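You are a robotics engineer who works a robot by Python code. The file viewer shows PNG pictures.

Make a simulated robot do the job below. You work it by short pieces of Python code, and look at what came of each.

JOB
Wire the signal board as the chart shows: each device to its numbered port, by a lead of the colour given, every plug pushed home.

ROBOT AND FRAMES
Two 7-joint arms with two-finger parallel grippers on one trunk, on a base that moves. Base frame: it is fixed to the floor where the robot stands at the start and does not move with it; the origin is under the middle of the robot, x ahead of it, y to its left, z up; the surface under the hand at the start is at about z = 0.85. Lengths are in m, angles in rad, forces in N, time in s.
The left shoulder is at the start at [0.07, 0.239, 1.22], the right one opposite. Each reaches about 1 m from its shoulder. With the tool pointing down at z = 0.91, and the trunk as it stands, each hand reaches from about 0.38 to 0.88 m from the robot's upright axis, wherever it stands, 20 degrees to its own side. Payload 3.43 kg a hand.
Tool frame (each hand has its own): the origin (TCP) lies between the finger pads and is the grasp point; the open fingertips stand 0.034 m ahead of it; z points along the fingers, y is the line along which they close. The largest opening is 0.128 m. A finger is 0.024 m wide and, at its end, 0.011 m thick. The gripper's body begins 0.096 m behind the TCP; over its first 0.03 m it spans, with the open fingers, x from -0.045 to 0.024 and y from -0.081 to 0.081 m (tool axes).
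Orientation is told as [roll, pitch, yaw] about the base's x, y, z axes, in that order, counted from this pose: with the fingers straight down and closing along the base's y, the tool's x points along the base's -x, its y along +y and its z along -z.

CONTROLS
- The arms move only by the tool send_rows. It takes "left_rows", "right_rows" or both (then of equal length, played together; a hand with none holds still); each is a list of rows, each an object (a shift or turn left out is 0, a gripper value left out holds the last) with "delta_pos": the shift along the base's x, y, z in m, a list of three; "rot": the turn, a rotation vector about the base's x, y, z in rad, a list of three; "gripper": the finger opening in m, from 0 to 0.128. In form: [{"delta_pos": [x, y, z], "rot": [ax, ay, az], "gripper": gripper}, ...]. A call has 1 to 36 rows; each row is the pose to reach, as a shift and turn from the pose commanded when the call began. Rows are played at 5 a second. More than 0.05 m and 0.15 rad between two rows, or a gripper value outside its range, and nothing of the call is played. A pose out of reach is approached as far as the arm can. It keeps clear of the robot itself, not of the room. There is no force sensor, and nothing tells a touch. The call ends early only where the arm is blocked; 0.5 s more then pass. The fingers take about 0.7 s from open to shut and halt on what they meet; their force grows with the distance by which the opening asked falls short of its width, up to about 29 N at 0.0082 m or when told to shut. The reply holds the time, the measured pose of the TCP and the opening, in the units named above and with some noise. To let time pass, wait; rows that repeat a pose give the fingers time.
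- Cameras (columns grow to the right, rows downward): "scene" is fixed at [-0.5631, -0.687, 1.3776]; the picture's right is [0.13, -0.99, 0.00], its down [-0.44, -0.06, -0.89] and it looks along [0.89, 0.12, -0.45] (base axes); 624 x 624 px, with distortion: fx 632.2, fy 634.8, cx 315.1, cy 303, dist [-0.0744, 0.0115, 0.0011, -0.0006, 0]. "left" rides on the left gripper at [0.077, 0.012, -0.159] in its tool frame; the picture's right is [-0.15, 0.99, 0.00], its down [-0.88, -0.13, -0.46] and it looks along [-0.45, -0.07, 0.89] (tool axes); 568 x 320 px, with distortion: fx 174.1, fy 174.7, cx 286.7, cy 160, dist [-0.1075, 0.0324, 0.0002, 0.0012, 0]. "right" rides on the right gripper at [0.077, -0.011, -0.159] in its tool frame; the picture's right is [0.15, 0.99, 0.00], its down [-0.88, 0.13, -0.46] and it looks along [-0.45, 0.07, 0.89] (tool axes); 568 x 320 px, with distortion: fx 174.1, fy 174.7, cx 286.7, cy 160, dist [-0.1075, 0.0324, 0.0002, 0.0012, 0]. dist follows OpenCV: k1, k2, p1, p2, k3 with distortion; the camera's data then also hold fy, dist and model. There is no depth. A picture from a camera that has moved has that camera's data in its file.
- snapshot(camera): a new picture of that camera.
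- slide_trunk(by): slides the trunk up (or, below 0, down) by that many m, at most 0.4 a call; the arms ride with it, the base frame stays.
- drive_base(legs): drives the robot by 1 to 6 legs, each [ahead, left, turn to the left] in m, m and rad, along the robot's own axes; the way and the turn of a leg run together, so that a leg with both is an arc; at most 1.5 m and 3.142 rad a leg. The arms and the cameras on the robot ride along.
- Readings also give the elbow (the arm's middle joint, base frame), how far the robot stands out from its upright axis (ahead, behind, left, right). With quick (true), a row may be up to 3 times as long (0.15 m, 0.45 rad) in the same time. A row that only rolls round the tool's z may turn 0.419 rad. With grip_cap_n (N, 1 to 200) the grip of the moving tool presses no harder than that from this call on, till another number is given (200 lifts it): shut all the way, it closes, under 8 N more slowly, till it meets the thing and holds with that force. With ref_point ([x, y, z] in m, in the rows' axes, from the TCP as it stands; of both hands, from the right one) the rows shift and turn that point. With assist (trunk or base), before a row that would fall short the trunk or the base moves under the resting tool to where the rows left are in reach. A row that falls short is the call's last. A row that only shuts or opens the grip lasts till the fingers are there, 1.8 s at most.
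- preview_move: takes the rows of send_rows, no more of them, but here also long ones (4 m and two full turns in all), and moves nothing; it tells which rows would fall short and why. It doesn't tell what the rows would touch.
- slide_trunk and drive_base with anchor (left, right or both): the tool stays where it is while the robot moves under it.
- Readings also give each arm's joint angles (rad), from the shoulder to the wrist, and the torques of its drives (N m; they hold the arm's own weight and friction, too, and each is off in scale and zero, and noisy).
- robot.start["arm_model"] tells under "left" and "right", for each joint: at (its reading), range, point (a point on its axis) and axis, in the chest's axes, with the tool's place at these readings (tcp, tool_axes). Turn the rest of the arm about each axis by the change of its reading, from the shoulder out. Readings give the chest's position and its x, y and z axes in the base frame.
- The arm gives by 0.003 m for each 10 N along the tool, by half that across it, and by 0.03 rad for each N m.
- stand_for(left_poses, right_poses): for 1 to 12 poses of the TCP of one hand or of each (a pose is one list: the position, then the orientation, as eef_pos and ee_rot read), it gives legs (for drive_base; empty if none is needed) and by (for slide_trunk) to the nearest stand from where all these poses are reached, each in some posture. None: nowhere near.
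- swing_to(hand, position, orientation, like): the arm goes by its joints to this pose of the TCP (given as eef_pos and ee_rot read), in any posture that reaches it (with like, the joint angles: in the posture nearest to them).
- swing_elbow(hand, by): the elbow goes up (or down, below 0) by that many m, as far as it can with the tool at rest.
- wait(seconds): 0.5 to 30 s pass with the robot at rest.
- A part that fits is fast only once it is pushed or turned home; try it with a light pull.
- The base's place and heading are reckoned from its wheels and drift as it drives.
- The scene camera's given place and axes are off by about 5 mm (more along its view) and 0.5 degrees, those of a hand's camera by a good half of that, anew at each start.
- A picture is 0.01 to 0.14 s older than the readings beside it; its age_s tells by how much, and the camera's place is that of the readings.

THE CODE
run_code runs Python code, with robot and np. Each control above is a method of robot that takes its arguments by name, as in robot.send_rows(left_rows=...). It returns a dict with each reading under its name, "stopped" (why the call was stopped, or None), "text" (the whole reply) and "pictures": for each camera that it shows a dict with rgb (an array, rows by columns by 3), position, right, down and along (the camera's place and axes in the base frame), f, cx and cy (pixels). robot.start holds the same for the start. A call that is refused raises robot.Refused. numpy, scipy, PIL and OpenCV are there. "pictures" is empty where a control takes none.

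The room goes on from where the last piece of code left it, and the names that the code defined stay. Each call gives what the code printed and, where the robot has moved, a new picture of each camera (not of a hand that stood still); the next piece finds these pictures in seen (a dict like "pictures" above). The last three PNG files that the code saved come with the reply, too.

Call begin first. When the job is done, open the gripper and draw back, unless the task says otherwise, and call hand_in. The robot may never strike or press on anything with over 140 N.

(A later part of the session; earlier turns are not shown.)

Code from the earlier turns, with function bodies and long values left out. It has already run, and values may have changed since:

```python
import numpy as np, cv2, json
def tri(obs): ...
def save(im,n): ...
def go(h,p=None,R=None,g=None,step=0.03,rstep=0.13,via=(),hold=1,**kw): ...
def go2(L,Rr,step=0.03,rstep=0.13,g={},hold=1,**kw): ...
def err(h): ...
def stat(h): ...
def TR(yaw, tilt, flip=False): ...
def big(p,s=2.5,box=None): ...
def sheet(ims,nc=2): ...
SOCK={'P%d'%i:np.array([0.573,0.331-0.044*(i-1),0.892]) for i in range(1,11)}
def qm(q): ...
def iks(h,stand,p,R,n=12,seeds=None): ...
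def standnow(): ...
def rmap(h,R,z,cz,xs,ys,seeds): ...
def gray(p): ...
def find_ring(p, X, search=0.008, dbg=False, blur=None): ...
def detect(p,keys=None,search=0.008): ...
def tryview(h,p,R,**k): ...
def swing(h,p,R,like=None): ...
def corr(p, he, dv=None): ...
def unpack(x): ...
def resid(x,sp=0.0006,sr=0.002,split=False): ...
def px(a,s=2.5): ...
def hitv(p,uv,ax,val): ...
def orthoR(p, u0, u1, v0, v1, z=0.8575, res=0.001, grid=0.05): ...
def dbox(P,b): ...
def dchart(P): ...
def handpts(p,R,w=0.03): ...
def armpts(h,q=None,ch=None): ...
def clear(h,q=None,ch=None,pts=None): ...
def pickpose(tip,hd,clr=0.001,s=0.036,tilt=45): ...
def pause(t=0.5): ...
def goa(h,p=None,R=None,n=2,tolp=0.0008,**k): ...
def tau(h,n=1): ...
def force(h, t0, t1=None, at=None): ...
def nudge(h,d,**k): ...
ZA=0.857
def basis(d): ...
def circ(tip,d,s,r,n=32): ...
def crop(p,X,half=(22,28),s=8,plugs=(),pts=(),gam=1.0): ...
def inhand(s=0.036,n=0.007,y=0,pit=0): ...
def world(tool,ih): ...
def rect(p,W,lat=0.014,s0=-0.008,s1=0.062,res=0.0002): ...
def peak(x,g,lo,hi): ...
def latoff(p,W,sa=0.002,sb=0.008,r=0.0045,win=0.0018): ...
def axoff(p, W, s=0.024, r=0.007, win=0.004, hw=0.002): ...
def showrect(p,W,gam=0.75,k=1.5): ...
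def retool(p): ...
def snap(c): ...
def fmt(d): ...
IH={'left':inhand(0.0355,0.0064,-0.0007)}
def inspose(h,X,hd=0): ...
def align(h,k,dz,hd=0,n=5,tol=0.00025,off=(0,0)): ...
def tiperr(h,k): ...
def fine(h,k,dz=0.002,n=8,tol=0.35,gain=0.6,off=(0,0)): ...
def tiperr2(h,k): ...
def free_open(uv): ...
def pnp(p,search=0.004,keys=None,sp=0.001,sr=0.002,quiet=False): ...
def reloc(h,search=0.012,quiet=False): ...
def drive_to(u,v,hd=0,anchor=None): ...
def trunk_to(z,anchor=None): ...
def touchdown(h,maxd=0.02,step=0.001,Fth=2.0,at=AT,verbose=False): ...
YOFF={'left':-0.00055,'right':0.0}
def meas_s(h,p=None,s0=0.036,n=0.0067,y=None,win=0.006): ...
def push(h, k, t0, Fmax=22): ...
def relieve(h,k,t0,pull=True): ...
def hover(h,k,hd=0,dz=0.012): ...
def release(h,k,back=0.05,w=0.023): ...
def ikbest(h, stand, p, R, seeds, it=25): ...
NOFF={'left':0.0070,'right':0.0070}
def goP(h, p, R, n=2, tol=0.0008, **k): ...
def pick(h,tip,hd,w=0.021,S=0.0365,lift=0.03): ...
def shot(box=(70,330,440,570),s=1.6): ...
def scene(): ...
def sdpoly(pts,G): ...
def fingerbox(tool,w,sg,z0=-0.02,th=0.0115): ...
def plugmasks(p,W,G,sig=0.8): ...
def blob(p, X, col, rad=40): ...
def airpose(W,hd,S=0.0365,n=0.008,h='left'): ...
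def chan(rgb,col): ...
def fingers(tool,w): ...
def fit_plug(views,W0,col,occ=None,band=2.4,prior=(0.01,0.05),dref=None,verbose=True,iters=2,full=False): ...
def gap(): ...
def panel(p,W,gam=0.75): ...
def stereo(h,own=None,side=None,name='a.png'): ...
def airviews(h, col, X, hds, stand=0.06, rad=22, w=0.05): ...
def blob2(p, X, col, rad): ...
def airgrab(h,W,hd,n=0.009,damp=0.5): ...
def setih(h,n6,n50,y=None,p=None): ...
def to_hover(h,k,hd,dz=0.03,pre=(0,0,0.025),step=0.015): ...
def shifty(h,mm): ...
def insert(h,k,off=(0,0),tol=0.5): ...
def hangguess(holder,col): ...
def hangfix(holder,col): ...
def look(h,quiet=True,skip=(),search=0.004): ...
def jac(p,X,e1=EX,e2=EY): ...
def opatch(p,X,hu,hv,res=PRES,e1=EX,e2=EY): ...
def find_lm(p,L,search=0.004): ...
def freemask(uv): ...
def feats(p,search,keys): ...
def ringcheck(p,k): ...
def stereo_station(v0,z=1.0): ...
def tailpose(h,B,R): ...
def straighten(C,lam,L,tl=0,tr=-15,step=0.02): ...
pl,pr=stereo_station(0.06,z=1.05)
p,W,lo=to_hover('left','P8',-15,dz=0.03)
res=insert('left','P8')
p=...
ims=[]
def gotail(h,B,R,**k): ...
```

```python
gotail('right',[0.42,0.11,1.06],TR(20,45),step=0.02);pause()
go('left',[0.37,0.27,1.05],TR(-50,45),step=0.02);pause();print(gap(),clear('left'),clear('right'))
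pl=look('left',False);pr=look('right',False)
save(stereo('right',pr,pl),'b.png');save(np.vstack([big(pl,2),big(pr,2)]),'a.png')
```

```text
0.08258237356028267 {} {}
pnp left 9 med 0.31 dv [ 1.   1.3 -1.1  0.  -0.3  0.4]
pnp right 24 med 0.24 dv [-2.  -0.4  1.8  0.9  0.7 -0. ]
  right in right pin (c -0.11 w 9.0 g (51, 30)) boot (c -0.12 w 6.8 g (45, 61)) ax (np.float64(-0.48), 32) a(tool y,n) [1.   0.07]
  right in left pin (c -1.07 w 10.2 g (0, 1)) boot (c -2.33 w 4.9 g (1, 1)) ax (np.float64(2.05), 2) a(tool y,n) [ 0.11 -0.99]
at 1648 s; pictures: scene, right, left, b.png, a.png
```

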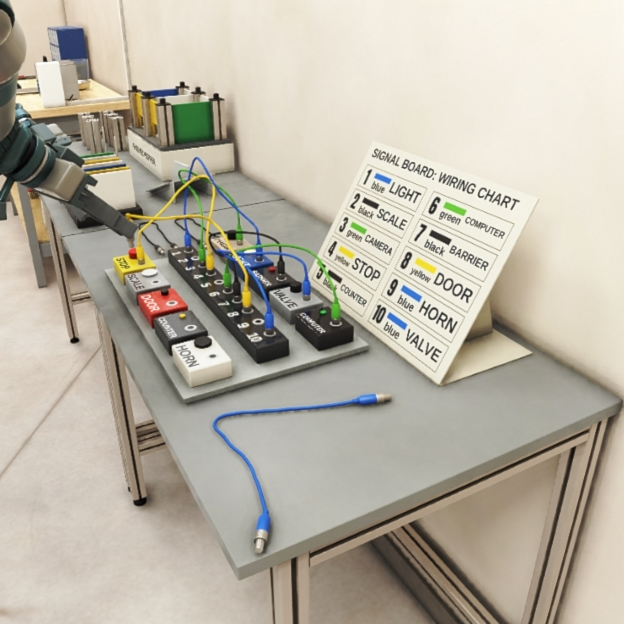

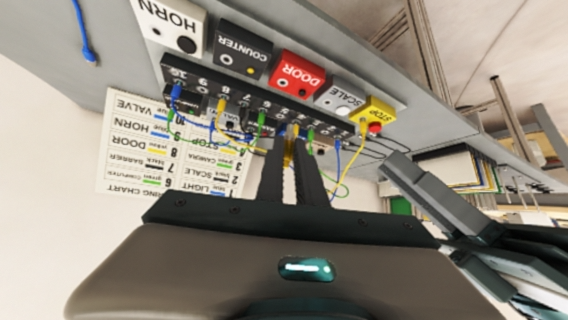

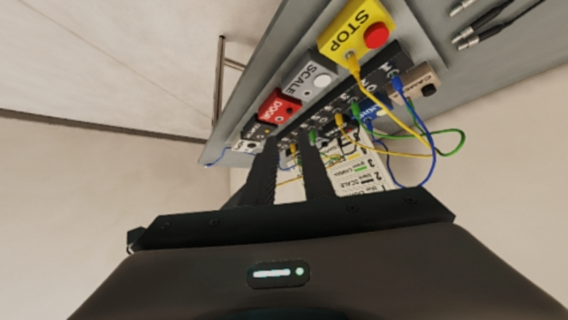

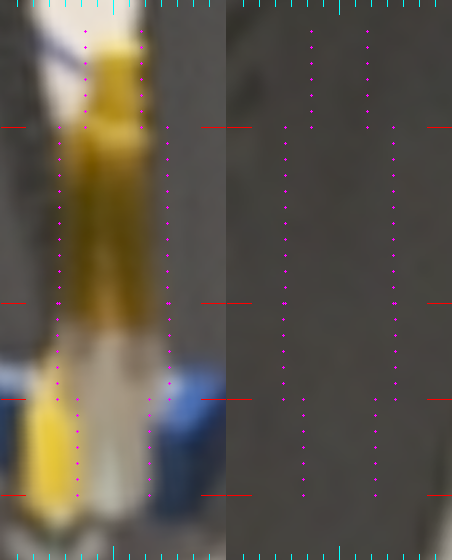

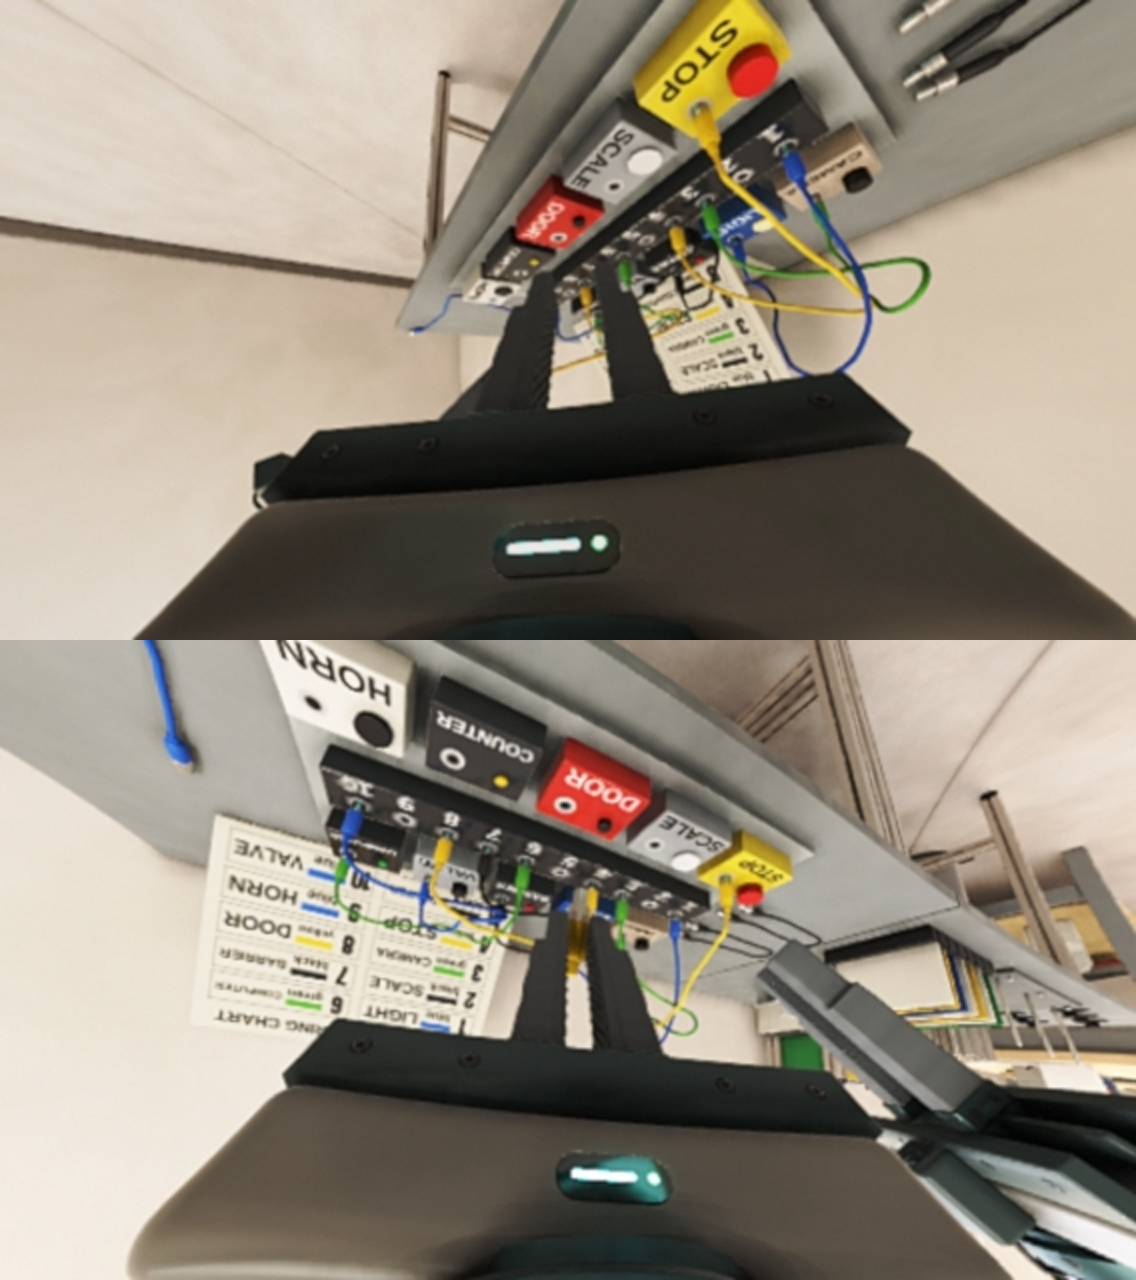

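```python
go('left',[0.37,0.27,1.045],TR(-60,45),g=0.09,step=0.02,hold=3);pause();print(gap(),clear('left'),clear('right'))
pl=look('left',False);pr=look('right',False)
save(stereo('right',pr,pl),'b.png')
```

```text
Traceback (most recent call last):
  File "code132", line 1, in <module>
    go('left',[0.37,0.27,1.045],TR(-60,45),g=0.09,step=0.02,hold=3);pause();print(gap(),clear('left'),clear('right'))
    ~~^^^^^^^^^^^^^^^^^^^^^^^^^^^^^^^^^^^^^^^^^^^^^^^^^^^^^^^^^^^^^
  File "code5", line 60, in go
    return play({h:path(h,list(via)+[(p,R)],step,rstep)},{h:g},hold,**kw)
  File "code8", line 17, in play
    if 'fall short' in pv['text']: raise Stop('PREVIEW (rows %d..%d of %d) '%(i,j,n)+pv['text'])
                                   ^^^^^^^^^^^^^^^^^^^^^^^^^^^^^^^^^^^^^^^^^^^^^^^^^^^^^^^^^^^^^
Stop: PREVIEW (rows 0..5 of 5) left hand would fall short: row 2, 3, 4, 5 (row 2: joint 7 at its end (1 is at the shoulder); short by 0.004 m and 0.122 rad; another posture of the arm reaches the last pose; with assist the robot looks for a place from which the rows are in reach)
at 1648 s; pictures: scene
```

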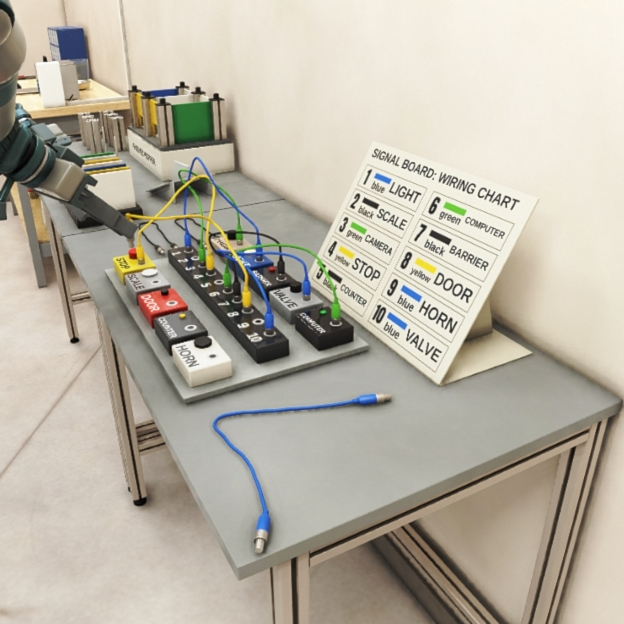

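```python
go('left',g=0.09,hold=4);pause();print(gap(),clear('left'),clear('right'))
pl=look('left',False);pr=look('right',False)
save(stereo('right',pr,pl),'b.png')
```

```text
0.08398672888075563 {} {}
pnp left 8 med 0.29 dv [-1.4  0.4  2.2  0.5 -1.4  1.3]
pnp right 24 med 0.24 dv [-2.1 -0.3  1.7  1.   0.7 -0. ]
  right in right pin (c -0.10 w 8.9 g (55, 31)) boot (c -0.12 w 6.8 g (47, 62)) ax (np.float64(-0.36), 36) a(tool y,n) [1.   0.07]
  right in left pin (c -0.03 w 7.4 g (16, 36)) boot (c 0.45 w 5.6 g (37, 26)) ax (np.float64(-0.0), 10) a(tool y,n) [ 0.11 -0.99]
at 1650 s; pictures: scene, left, b.png
```

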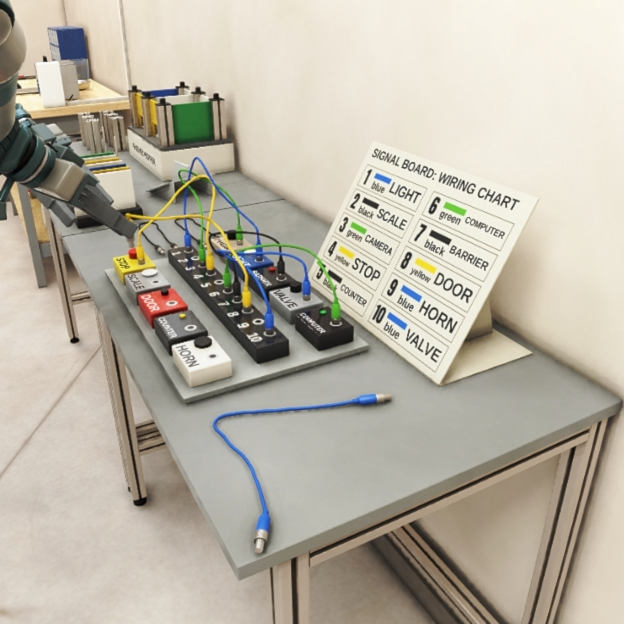

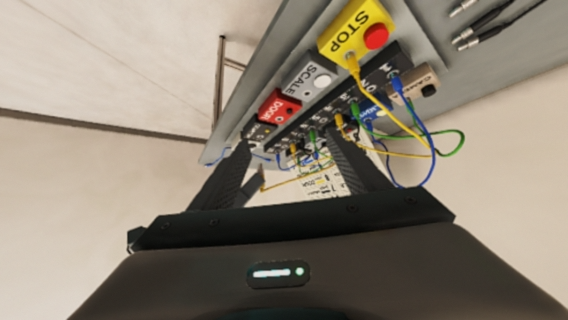

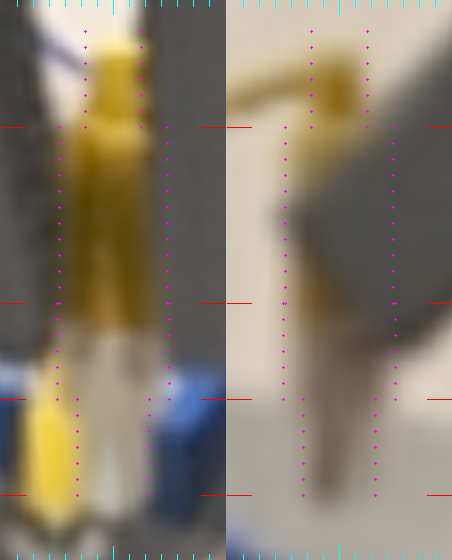

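```python
setih('right',7.0,6.8,-0.3,pr)
go('left',[0.30,0.36,1.12],TR(-30,35),g=0.03,step=0.025)
p,W,lo=to_hover('right','DOOR',15,dz=0.03)
print(ringcheck(p,'DOOR'))
save(np.hstack([crop(p,SOCK['DOOR']+[0,0,0.012],(40,40),6,[W],[SOCK['DOOR']]),panel(p,W)[:480]]),'a.png')
```

```text
right s 0.0378 n 0.0069 pit 0.005 g 36
gap 0.188 {}
  hover DOOR n 15 [ 0.3  0.7 11.9] d [ 0.0036  0.0028 -1.    ] (c 0.09 w 9.2 g (33, 32)) (np.float64(-0.12), 18)
  ring DOOR px [-0.05 -0.05] mm [-0.08 -0.1 ] sc 0.97 rms 6.7 con 174
[-0.0778 -0.1004]
at 1656 s; pictures: scene, right, left, a.png
```

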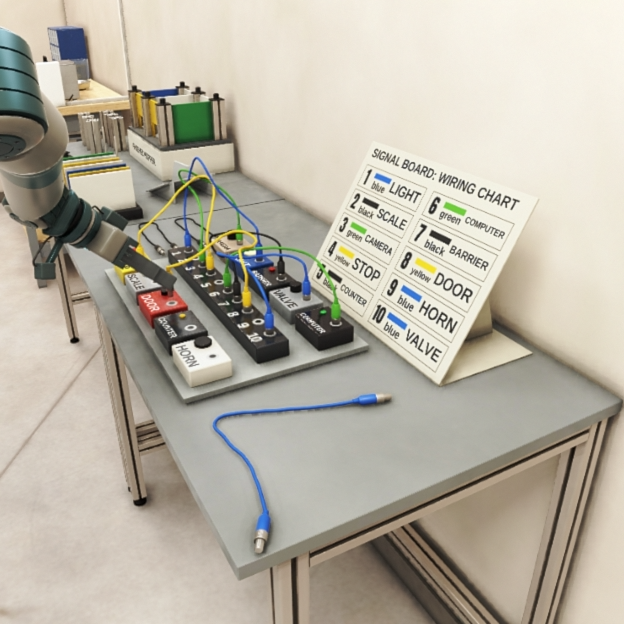

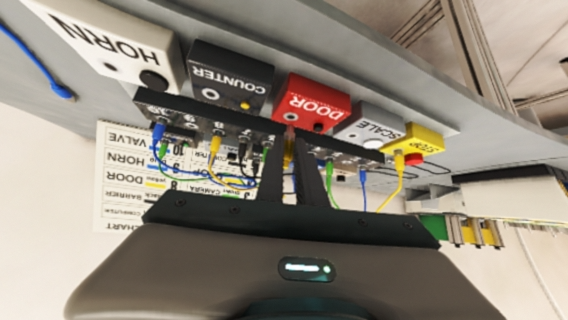

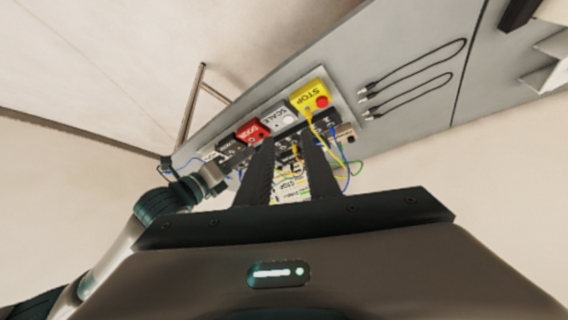

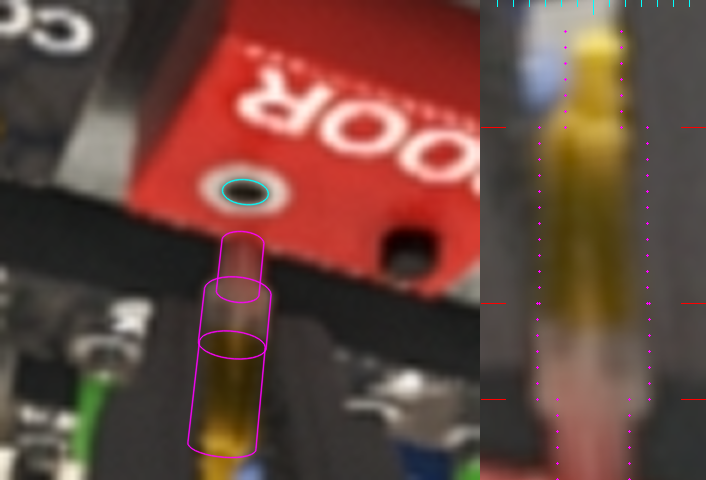

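```python
res=insert('right','DOOR')
if res=='home':
    p,Wp=release('right','DOOR',back=0.06,w=0.021)
    save(crop(p,SOCK['DOOR']+[0,0,0.012],(50,40),6,[Wp]),'a.png')
```

```text
fine [0.31 0.71 9.95]
  fine [ 0.39 -0.03  0.26]
  push DOOR home 0.1,0.2,0.2 F-1 | -0.0,-0.1,-1.2 F-0 | 0.5,-0.0,-2.6 F1 | 0.5,-0.0,-4.3 F3 | 0.6,-0.0,-6.5 F6 | 0.6,0.0,-7.6 F8 | 0.6,0.0,-11.1 F7 | 0.7,0.1,-12.6 F10 | 0.8,0.1,-12.6 F17 slip -0.69 0.07
  pull [-2.1 -4.2  4.5] [  0.59   0.01 -12.54] -0.04
insert DOOR home
seated DOOR (np.float64(-0.41), 26) 16
at 1679 s; pictures: scene, right, a.png
```

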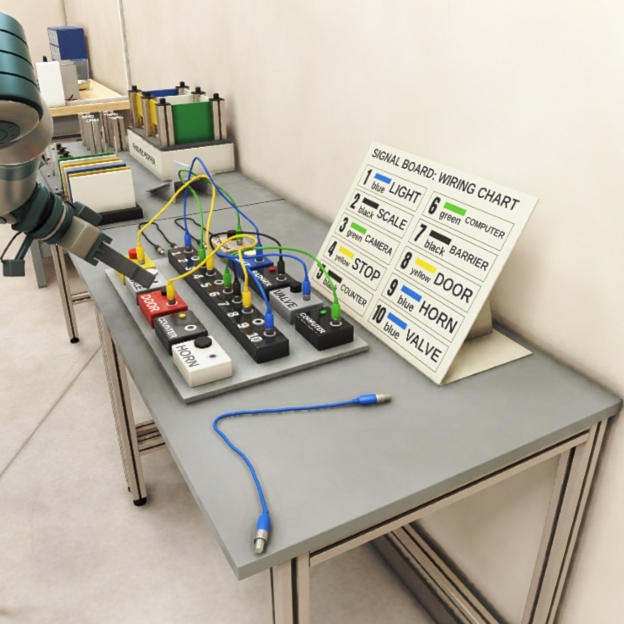

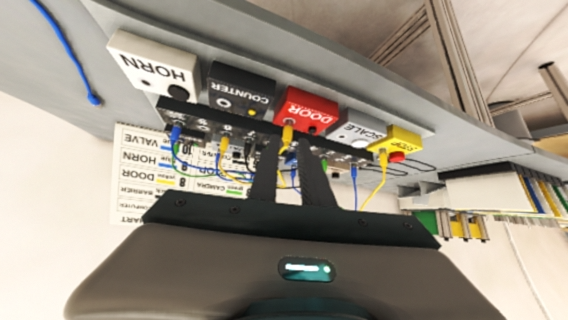

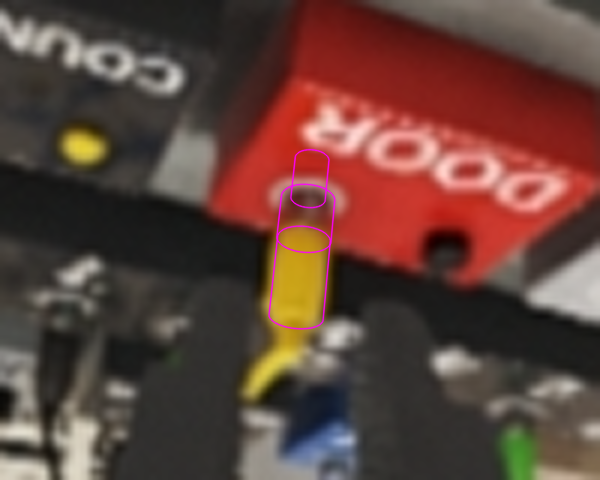

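```python
go2([(np.array([0.28,0.33,1.15]),TR(-25,25)),(np.array([0.27,0.29,1.18]),TR(-20,15))],[(np.array([0.34,0.05,1.07]),TR(20,30)),(np.array([0.27,-0.13,1.18]),TR(30,0))],step=0.025);pause()
print(gap(),clear('left'),clear('right'))
trunk_to(1.36)
drive_to(-0.26,-0.06); drive_to(-0.11,-0.06)
stat('left');stat('right')
print(gap(),clear('left'),clear('right'))
reloc('left',0.014);reloc('left',0.005)
save(big(snap('left'),2),'a.png')
```

```text
0.23285760719794776 {} {}
stand [-0.2616 -0.0611 -0.42    1.3615]  
stand [-0.1121 -0.0572 -0.0762  1.3614]  
left p [0.4236 0.1669 1.2727] z [ 0.2423 -0.0888 -0.9661] x [-0.9058  0.3361 -0.258 ] w 0.0307 err [0. 0. 0.] [0. 0. 0.] q [2.22, 0.866, -1.976, 2.161, -1.375, 1.271, -2.264] elb [0.2076 0.4866 1.5318]
right p [ 0.421  -0.2521  1.2743] z [ 0.0004  0.0014 -1.    ] x [-0.8665 -0.4992 -0.001 ] w 0.0216 err [0. 0. 0.] [0. 0. 0.] q [2.246, 0.661, -2.061, 1.97, 2.039, -1.346, 0.6] elb [ 0.2459 -0.539   1.5693]
0.23241139543388642 {} {}
pnp left 15 med 0.39 dv [-1.1  0.2 -1.6  1.5 -1.4  0.2]
pnp left 15 med 0.37 dv [-1.1  0.2  0.   0.  -0.   0.2]
at 1691 s; pictures: scene, right, left, a.png
```

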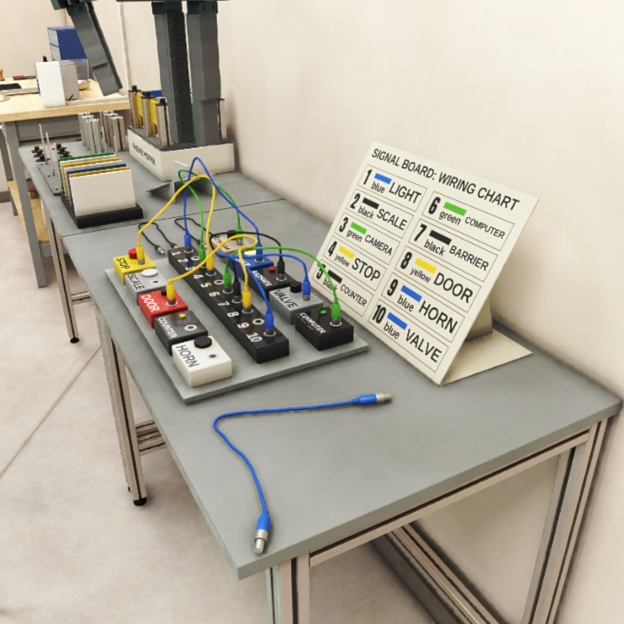

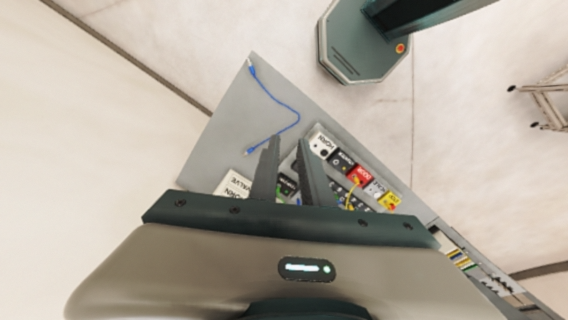

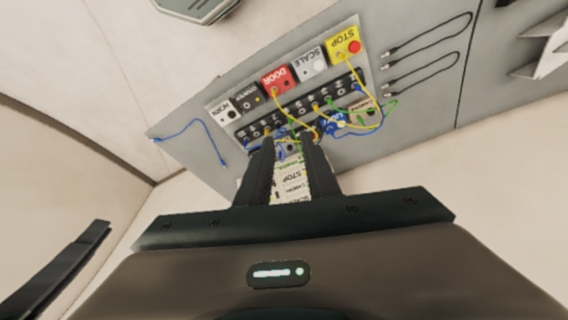

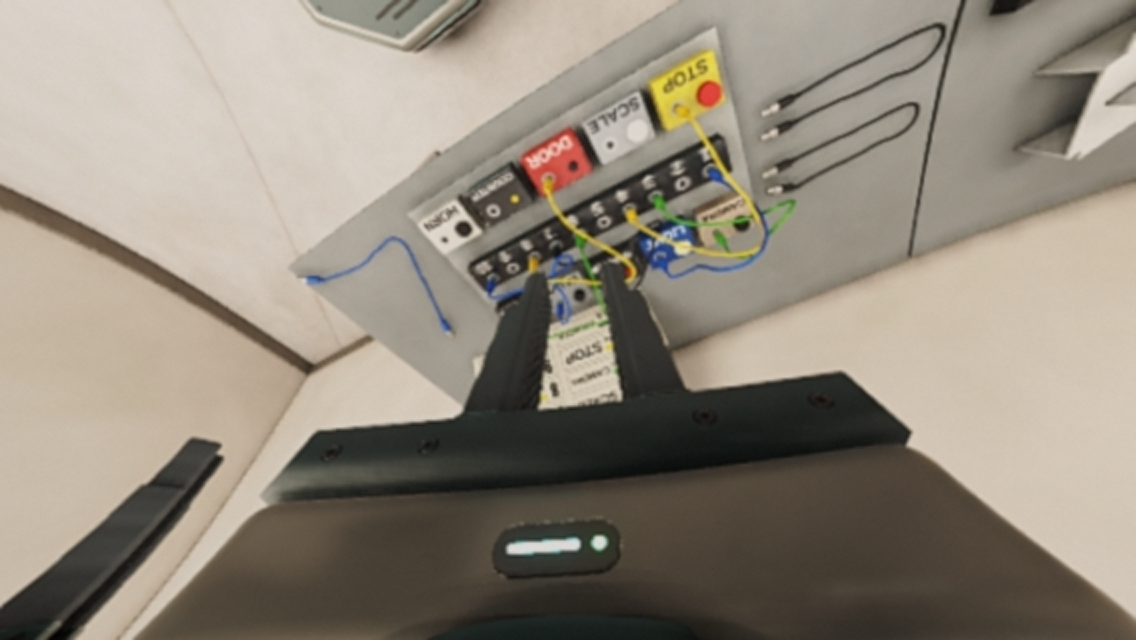

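```python
go('right',[0.50,-0.26,1.10],TR(-5,35,True),g=0.022,via=[(np.array([0.44,-0.27,1.22]),TR(100,0))]);pause()
go('right',[0.565,-0.235,0.93],TR(-16,45,True),step=0.02);pause()
stat('right');print(gap(),clear('right'))
p=look('right',False)
save(orthoR(p,0.58,0.72,-0.32,-0.19,res=0.0002,grid=0.01),'a.png')
```

```text
right p [ 0.5652 -0.2359  0.9287] z [ 0.6774 -0.1916 -0.7102] x [ 0.6828 -0.1953  0.704 ] w 0.0216 err [ 0.2 -0.9 -1.3] [0.003 0.004 0.002] q [1.449, 0.449, -2.171, 1.822, 0.454, -1.292, -1.005] elb [ 0.3537 -0.462   1.2957]
0.32644293818191755 {'board': 0.056}
pnp right 14 med 0.65 dv [ 1.2  0.1 -0.1  0.9  0.6 -1.6]
at 1700 s; pictures: scene, right, a.png
```

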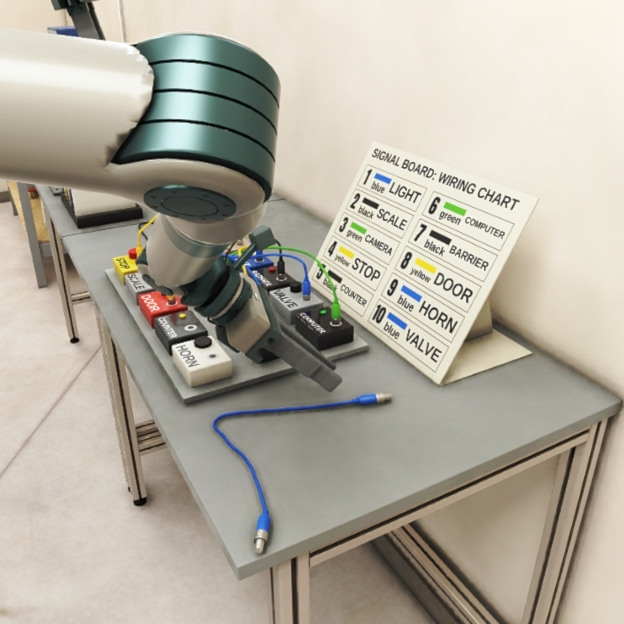

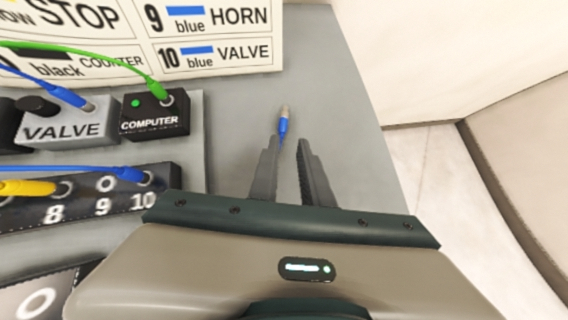

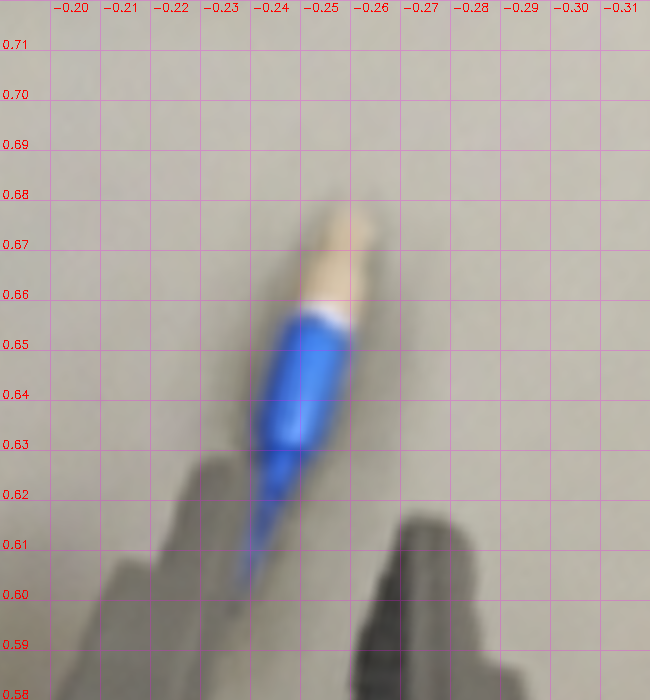

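```python
tip=(0.6745,-0.2603);hd=-17
p_,R_=pickpose(tip,hd,clr=0.03,s=0.0365);goP('right',p_,R_,g=0.022,step=0.015)
p=look('right',False);print(clear('right'))
W=(np.array([tip[0],tip[1],ZA]),np.array([np.cos(np.radians(hd)),np.sin(np.radians(hd)),0]))
print(fmt(latoff(p,W)),axoff(p,W))
save(np.hstack([crop(p,W[0]-0.03*W[1],(40,40),6,[W]),panel(p,W)[:480]]),'a.png')
```

```text
pnp right 9 med 0.78 dv [-0.9 -1.6 -2.3  1.  -0.2 -0.6]
{'table': 0.098, 'board': 0.041}
(c -0.32 w 8.9 g (36, 28)) (np.float64(-1.24), 57)
at 1703 s; pictures: scene, right, a.png
```

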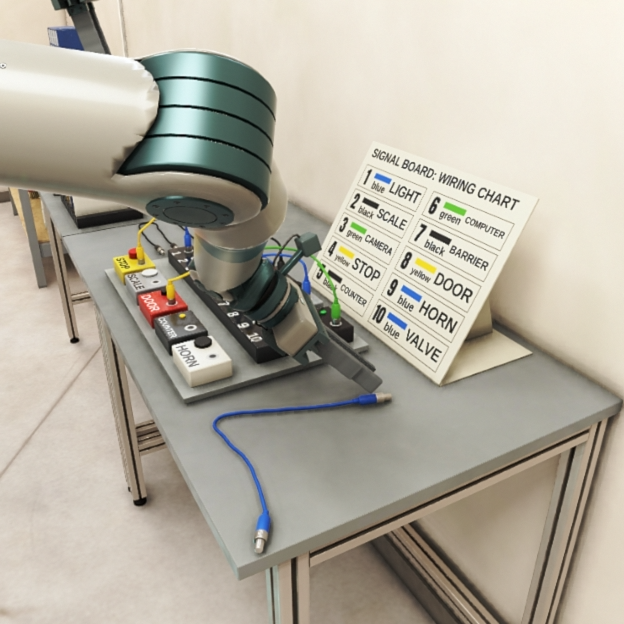

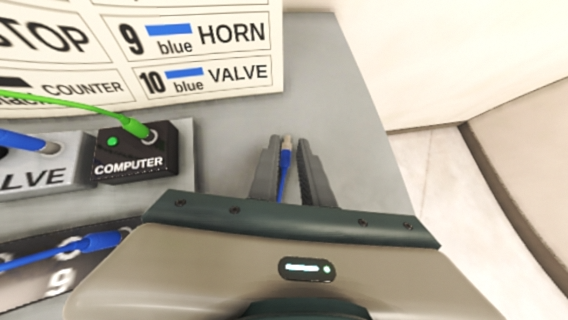

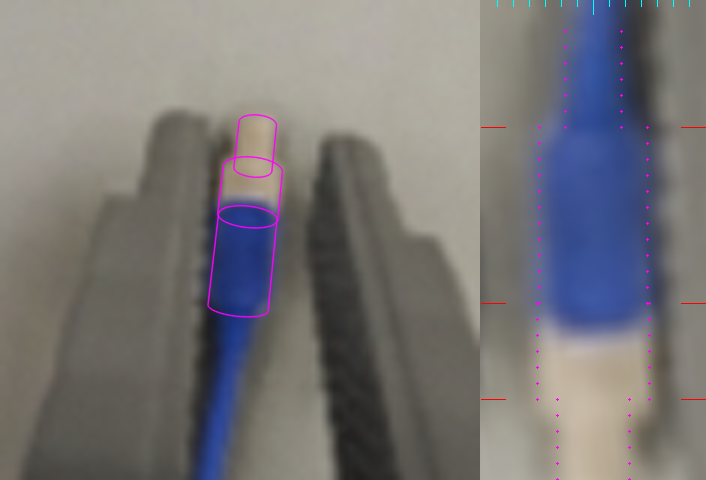

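```python
b,c=pick('right',tip,hd,w=0.022)
W=world(c['tool'],IH['right'])
save(np.hstack([crop(c,W[0]-0.03*W[1],(40,40),6,[W]),panel(c,W)[:480]]),'b.png')
ims=[]
go('right',[0.59,-0.26,1.05],TR(-10,40,True),step=0.02);shot()
go('right',[0.55,-0.30,1.20],TR(0,25,True),step=0.02);shot()
save(sheet(ims),'a.png');stat('right')
```

```text
before: z 0.8524 s 0.0372 g 76 [ 0.1 -0.  -0.1]
  touch z 0.8488 [ 1.2  0.  -2.6]
  picked width 0.0124 0.0124 s [ 0.0375 88.    ] [ 0.0375 92.    ]
right p [ 0.551  -0.2996  1.2003] z [ 0.4214 -0.0006 -0.9069] x [ 0.9069 -0.0014  0.4214] w 0.0124 err [1.  0.4 0.3] [ 0.     0.001 -0.002] q [2.056, 0.742, -2.1, 1.948, 1.408, -1.096, -1.909] elb [ 0.2627 -0.5682  1.5029]
at 1723 s; pictures: scene, right, b.png, a.png
```

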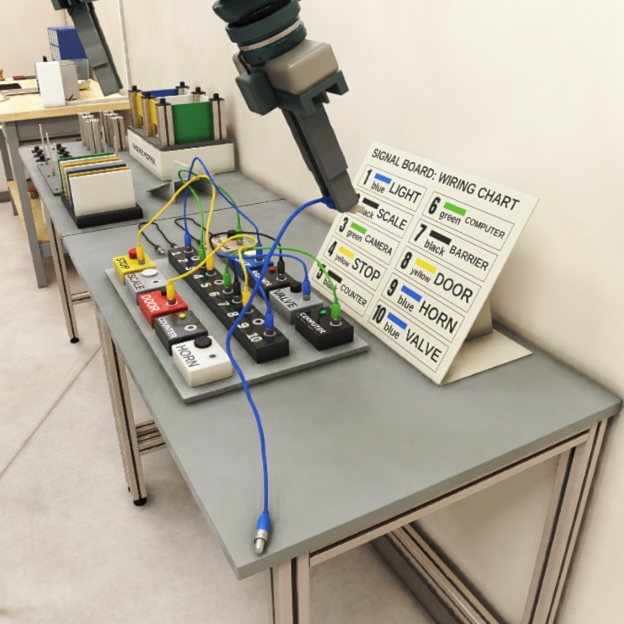

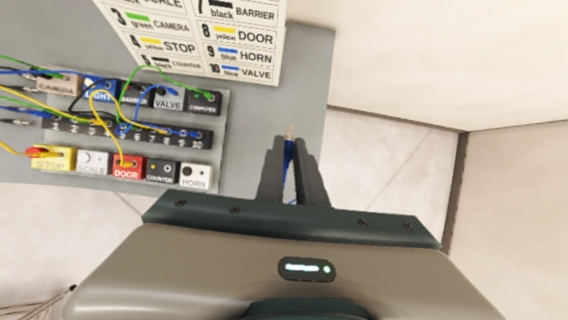

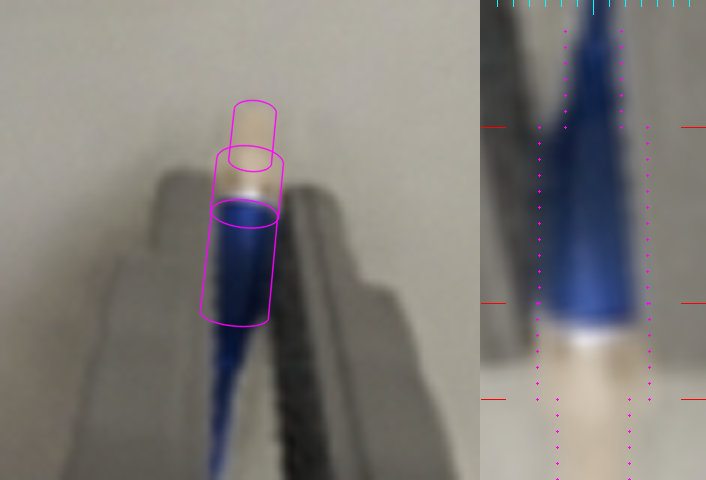

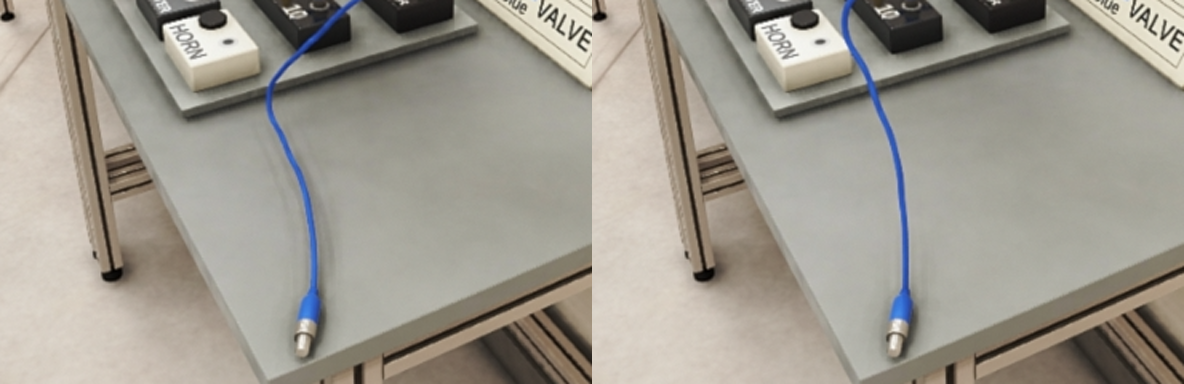

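```python
ims=[]
go('right',[0.54,-0.31,1.32],TR(0,10,True),step=0.015);shot()
go('right',[0.51,-0.30,1.40],TR(0,0,True),step=0.015);shot()
go('right',[0.50,-0.30,1.40],TR(0,15),via=[(np.array([0.50,-0.30,1.40]),TR(-90,0,True))],rstep=0.1);shot()
drive_to(-0.12,-0.25,anchor='right')
go('left',[0.38,-0.12,1.14],TR(-40,30),g=0.05);pause(3)
reloc('left',0.014);reloc('left',0.005)
save(sheet(ims),'a.png');stat('right');print(gap(),clear('left'),clear('right'))
```

```text
stand [-0.1224 -0.2469 -0.3395  1.3609]  
pnp left 24 med 0.25 dv [-1.6 -1.1  1.3  1.1 -1.4 -0.4]
pnp left 23 med 0.21 dv [-1.5 -1.2  0.   0.1 -0.  -0.5]
right p [ 0.5019 -0.2945  1.3996] z [ 0.259   0.0013 -0.9659] x [-0.9659  0.0025 -0.259 ] w 0.0124 err [-0.2  0.2  0.5] [0. 0. 0.] q [2.393, 0.276, -2.046, 1.595, 2.121, -1.292, 1.107] elb [ 0.2477 -0.576   1.6568]
0.20909801607509332 {} {}
at 1749 s; pictures: scene, right, left, a.png
```

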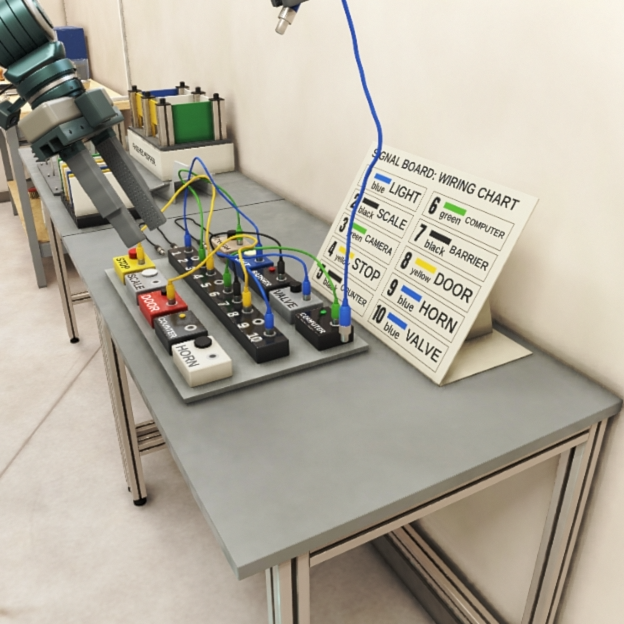

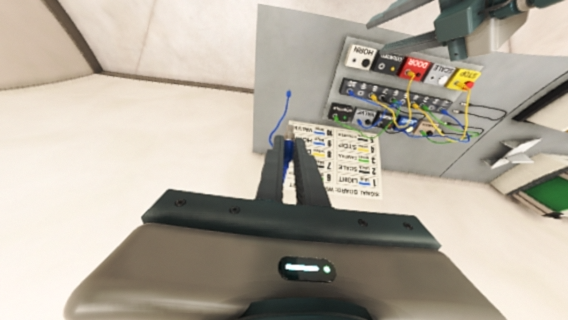

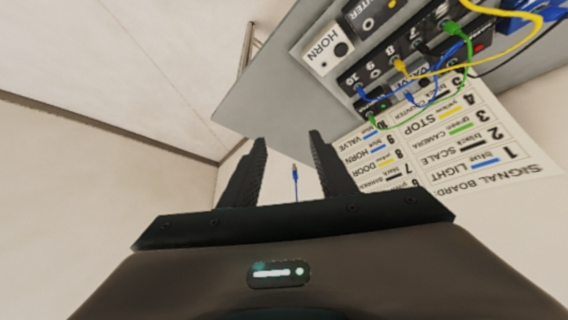

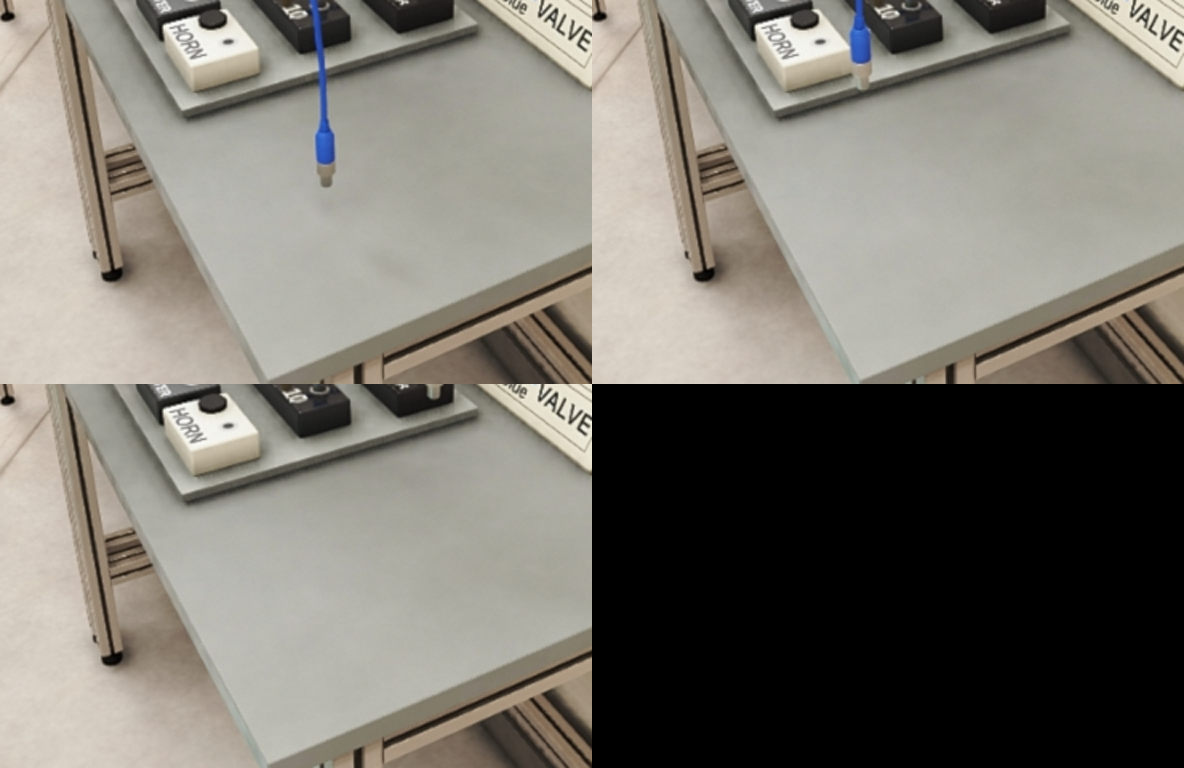

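```python
pL=look('left');pR=look('right');sc=scene()
X,e=tri([(pL,np.array([295.3,175.])),(pR,np.array([288.5,94.])),(sc,np.array([345.5,315.]))]);print(X,e)
Wh,vs=airviews('left','blue',X,(15,-20,-50));print(Wh,gap(),clear('left'))
save(np.hstack([crop(v,Wh[0]-0.03*Wh[1],(25,32),7,[Wh]) for v in vs]),'a.png')
```

```text
[ 0.5772 -0.2928  1.0265] [[0.3, -0.2], [-0.4, -0.2], [-0.2, -0.6]]
  tri [ 0.5767 -0.2945  1.0257] [[-0.0, 0.5], [-0.1, -0.5]] 16
  tri [ 0.5752 -0.2945  1.0261] [[0.2, 0.4], [-0.4, -0.5], [0.3, 0.1]] 6
  fit tip [ 0.5753 -0.2941  0.9915] d [ 0.0073 -0.0003 -1.    ] rms 7.5
(array([ 0.5753, -0.2941,  0.9915]), array([ 0.0073, -0.0003, -1.    ])) 0.21835360413032334 {}
at 1760 s; pictures: scene, left, a.png
```

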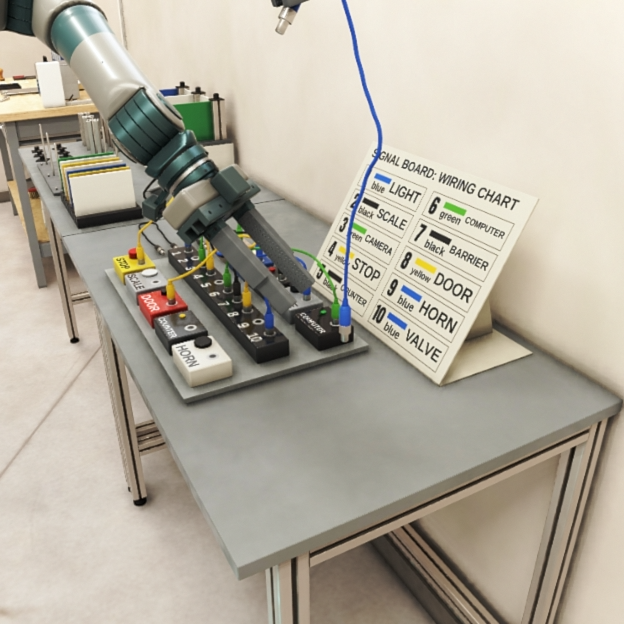

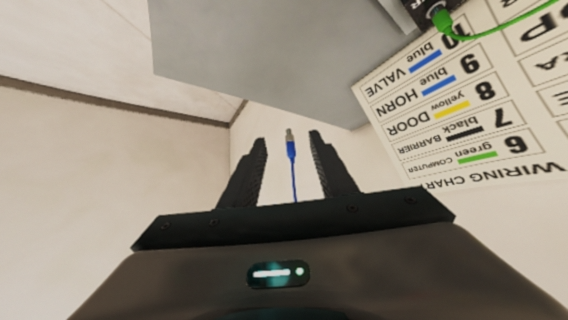

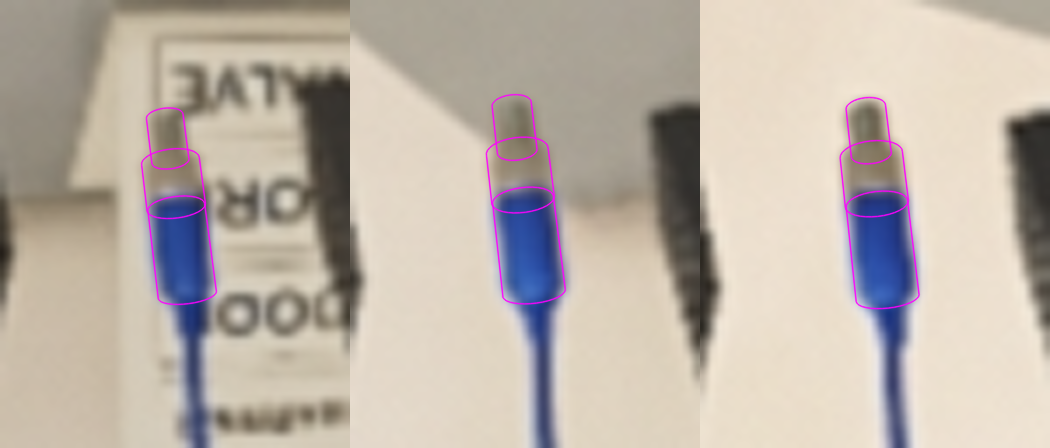

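```python
a,b=airgrab('left',Wh,-45)
W=world(b['tool'],IH['left'])
save(np.hstack([crop(b,W[0]-0.03*W[1],(40,40),6,[W]),panel(b,W)[:480]]),'b.png')
ims=[]
go('left',[0.54,-0.22,1.10],TR(-20,45),step=0.02);shot((0,0,624,450),0.8)
go2([(np.array([0.54,-0.17,1.13]),TR(-15,45))],[(np.array([0.44,-0.35,1.30]),TR(30,35))],step=0.02);shot((0,0,624,450),0.8);print(gap())
save(sheet(ims),'a.png')
```

```text
before s 0.0375 g 48
  width 0.0123 s 0.0374 g 44
0.13184838207573635
at 1775 s; pictures: scene, right, left, b.png, a.png
```

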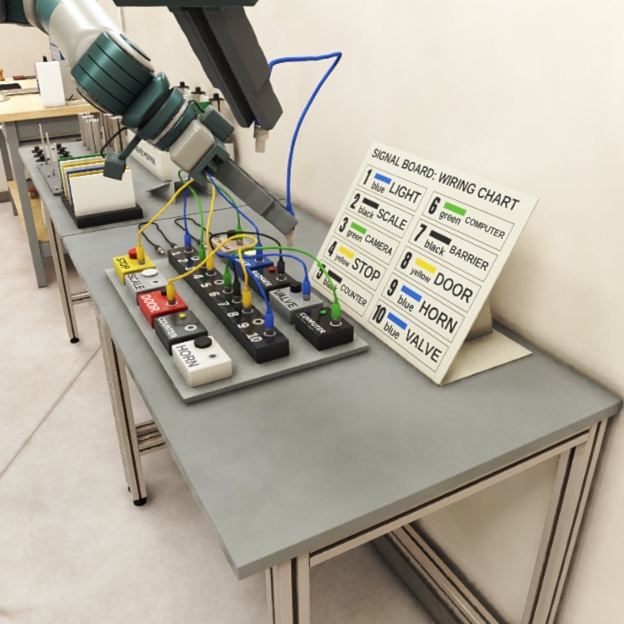

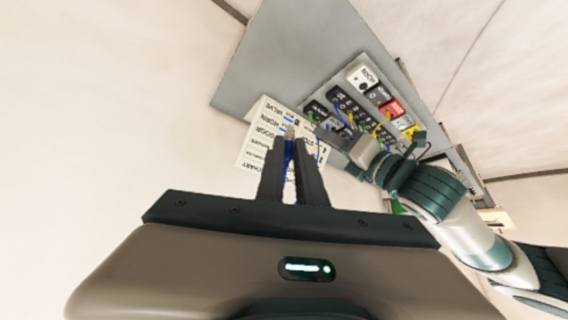

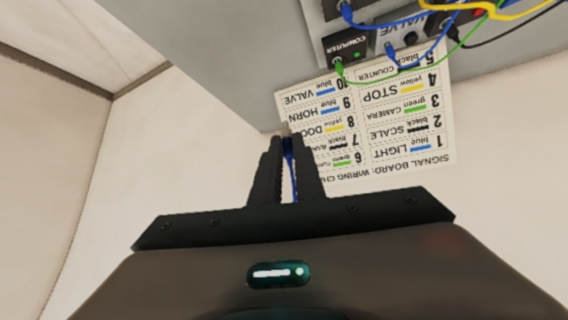

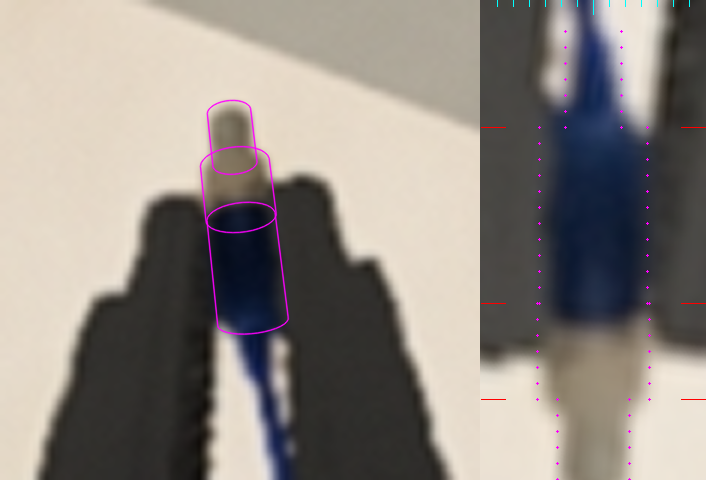

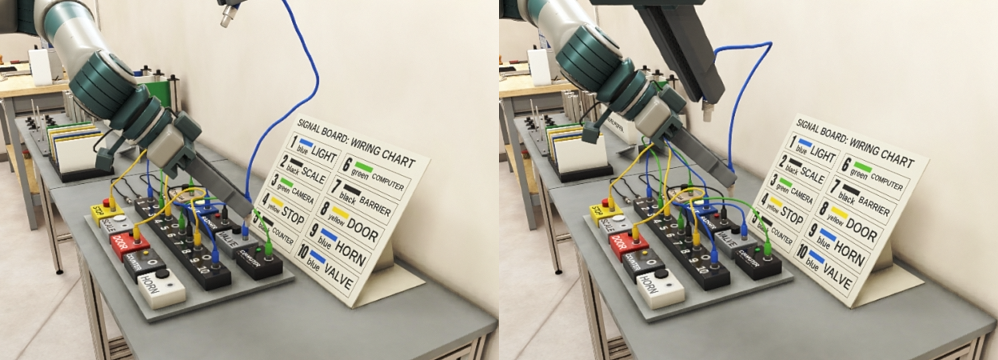

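```python
go2([(np.array([0.51,-0.16,1.13]),TR(-20,45))],[(np.array([0.47,-0.36,1.14]),TR(40,45))],step=0.02);pause();print(gap(),clear('left'),clear('right'))
drive_to(-0.26,-0.25)
trunk_to(1.27,anchor='both')
drive_to(-0.26,-0.06)
reloc('left',0.02)
pl,pr=stereo_station(-0.05,z=1.02)
```

```text
0.10407023829686715 {} {}
stand [-0.2511 -0.2524 -0.2046  1.36  ]  
stand [-0.2622 -0.0569 -0.1473  1.2725]  
pnp left 20 med 0.37 dv [-1.1 -1.1 -0.6 -2.9  0.6  0.3]
pnp left 21 med 0.44 dv [-1.4 -2.9  0.7 -0.1 -0.5  0.3]
0.05676535651744822 {} {}
pnp left 19 med 0.41 dv [-2.6 -1.2 -1.5  0.6  0.2 -0.8]
pnp right 15 med 0.26 dv [ 1.3  0.8  0.7 -1.1  0.4  0.5]
  left in left pin (c 0.48 w 8.5 g (34, 31)) boot (c 0.08 w 5.8 g (44, 37)) ax (np.float64(-0.13), 45) a(tool y,n) [ 1.   -0.06]
  left in right pin (c 0.25 w 11.9 g (14, 4)) boot (c 0.57 w 7.2 g (29, 20)) ax (np.float64(0.75), 38) a(tool y,n) [-0.14  0.99]
  right in right pin (c -0.42 w 8.2 g (37, 9)) boot (c -0.35 w 7.3 g (15, 54)) ax (np.float64(-0.17), 58) a(tool y,n) [1.   0.07]
  right in left pin (c -0.51 w 8.4 g (25, 35)) boot (c 0.31 w 7.7 g (12, 70)) ax (np.float64(-0.26), 38) a(tool y,n) [-0.11 -0.99]
at 1792 s; pictures: scene, right, left, b.png
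```

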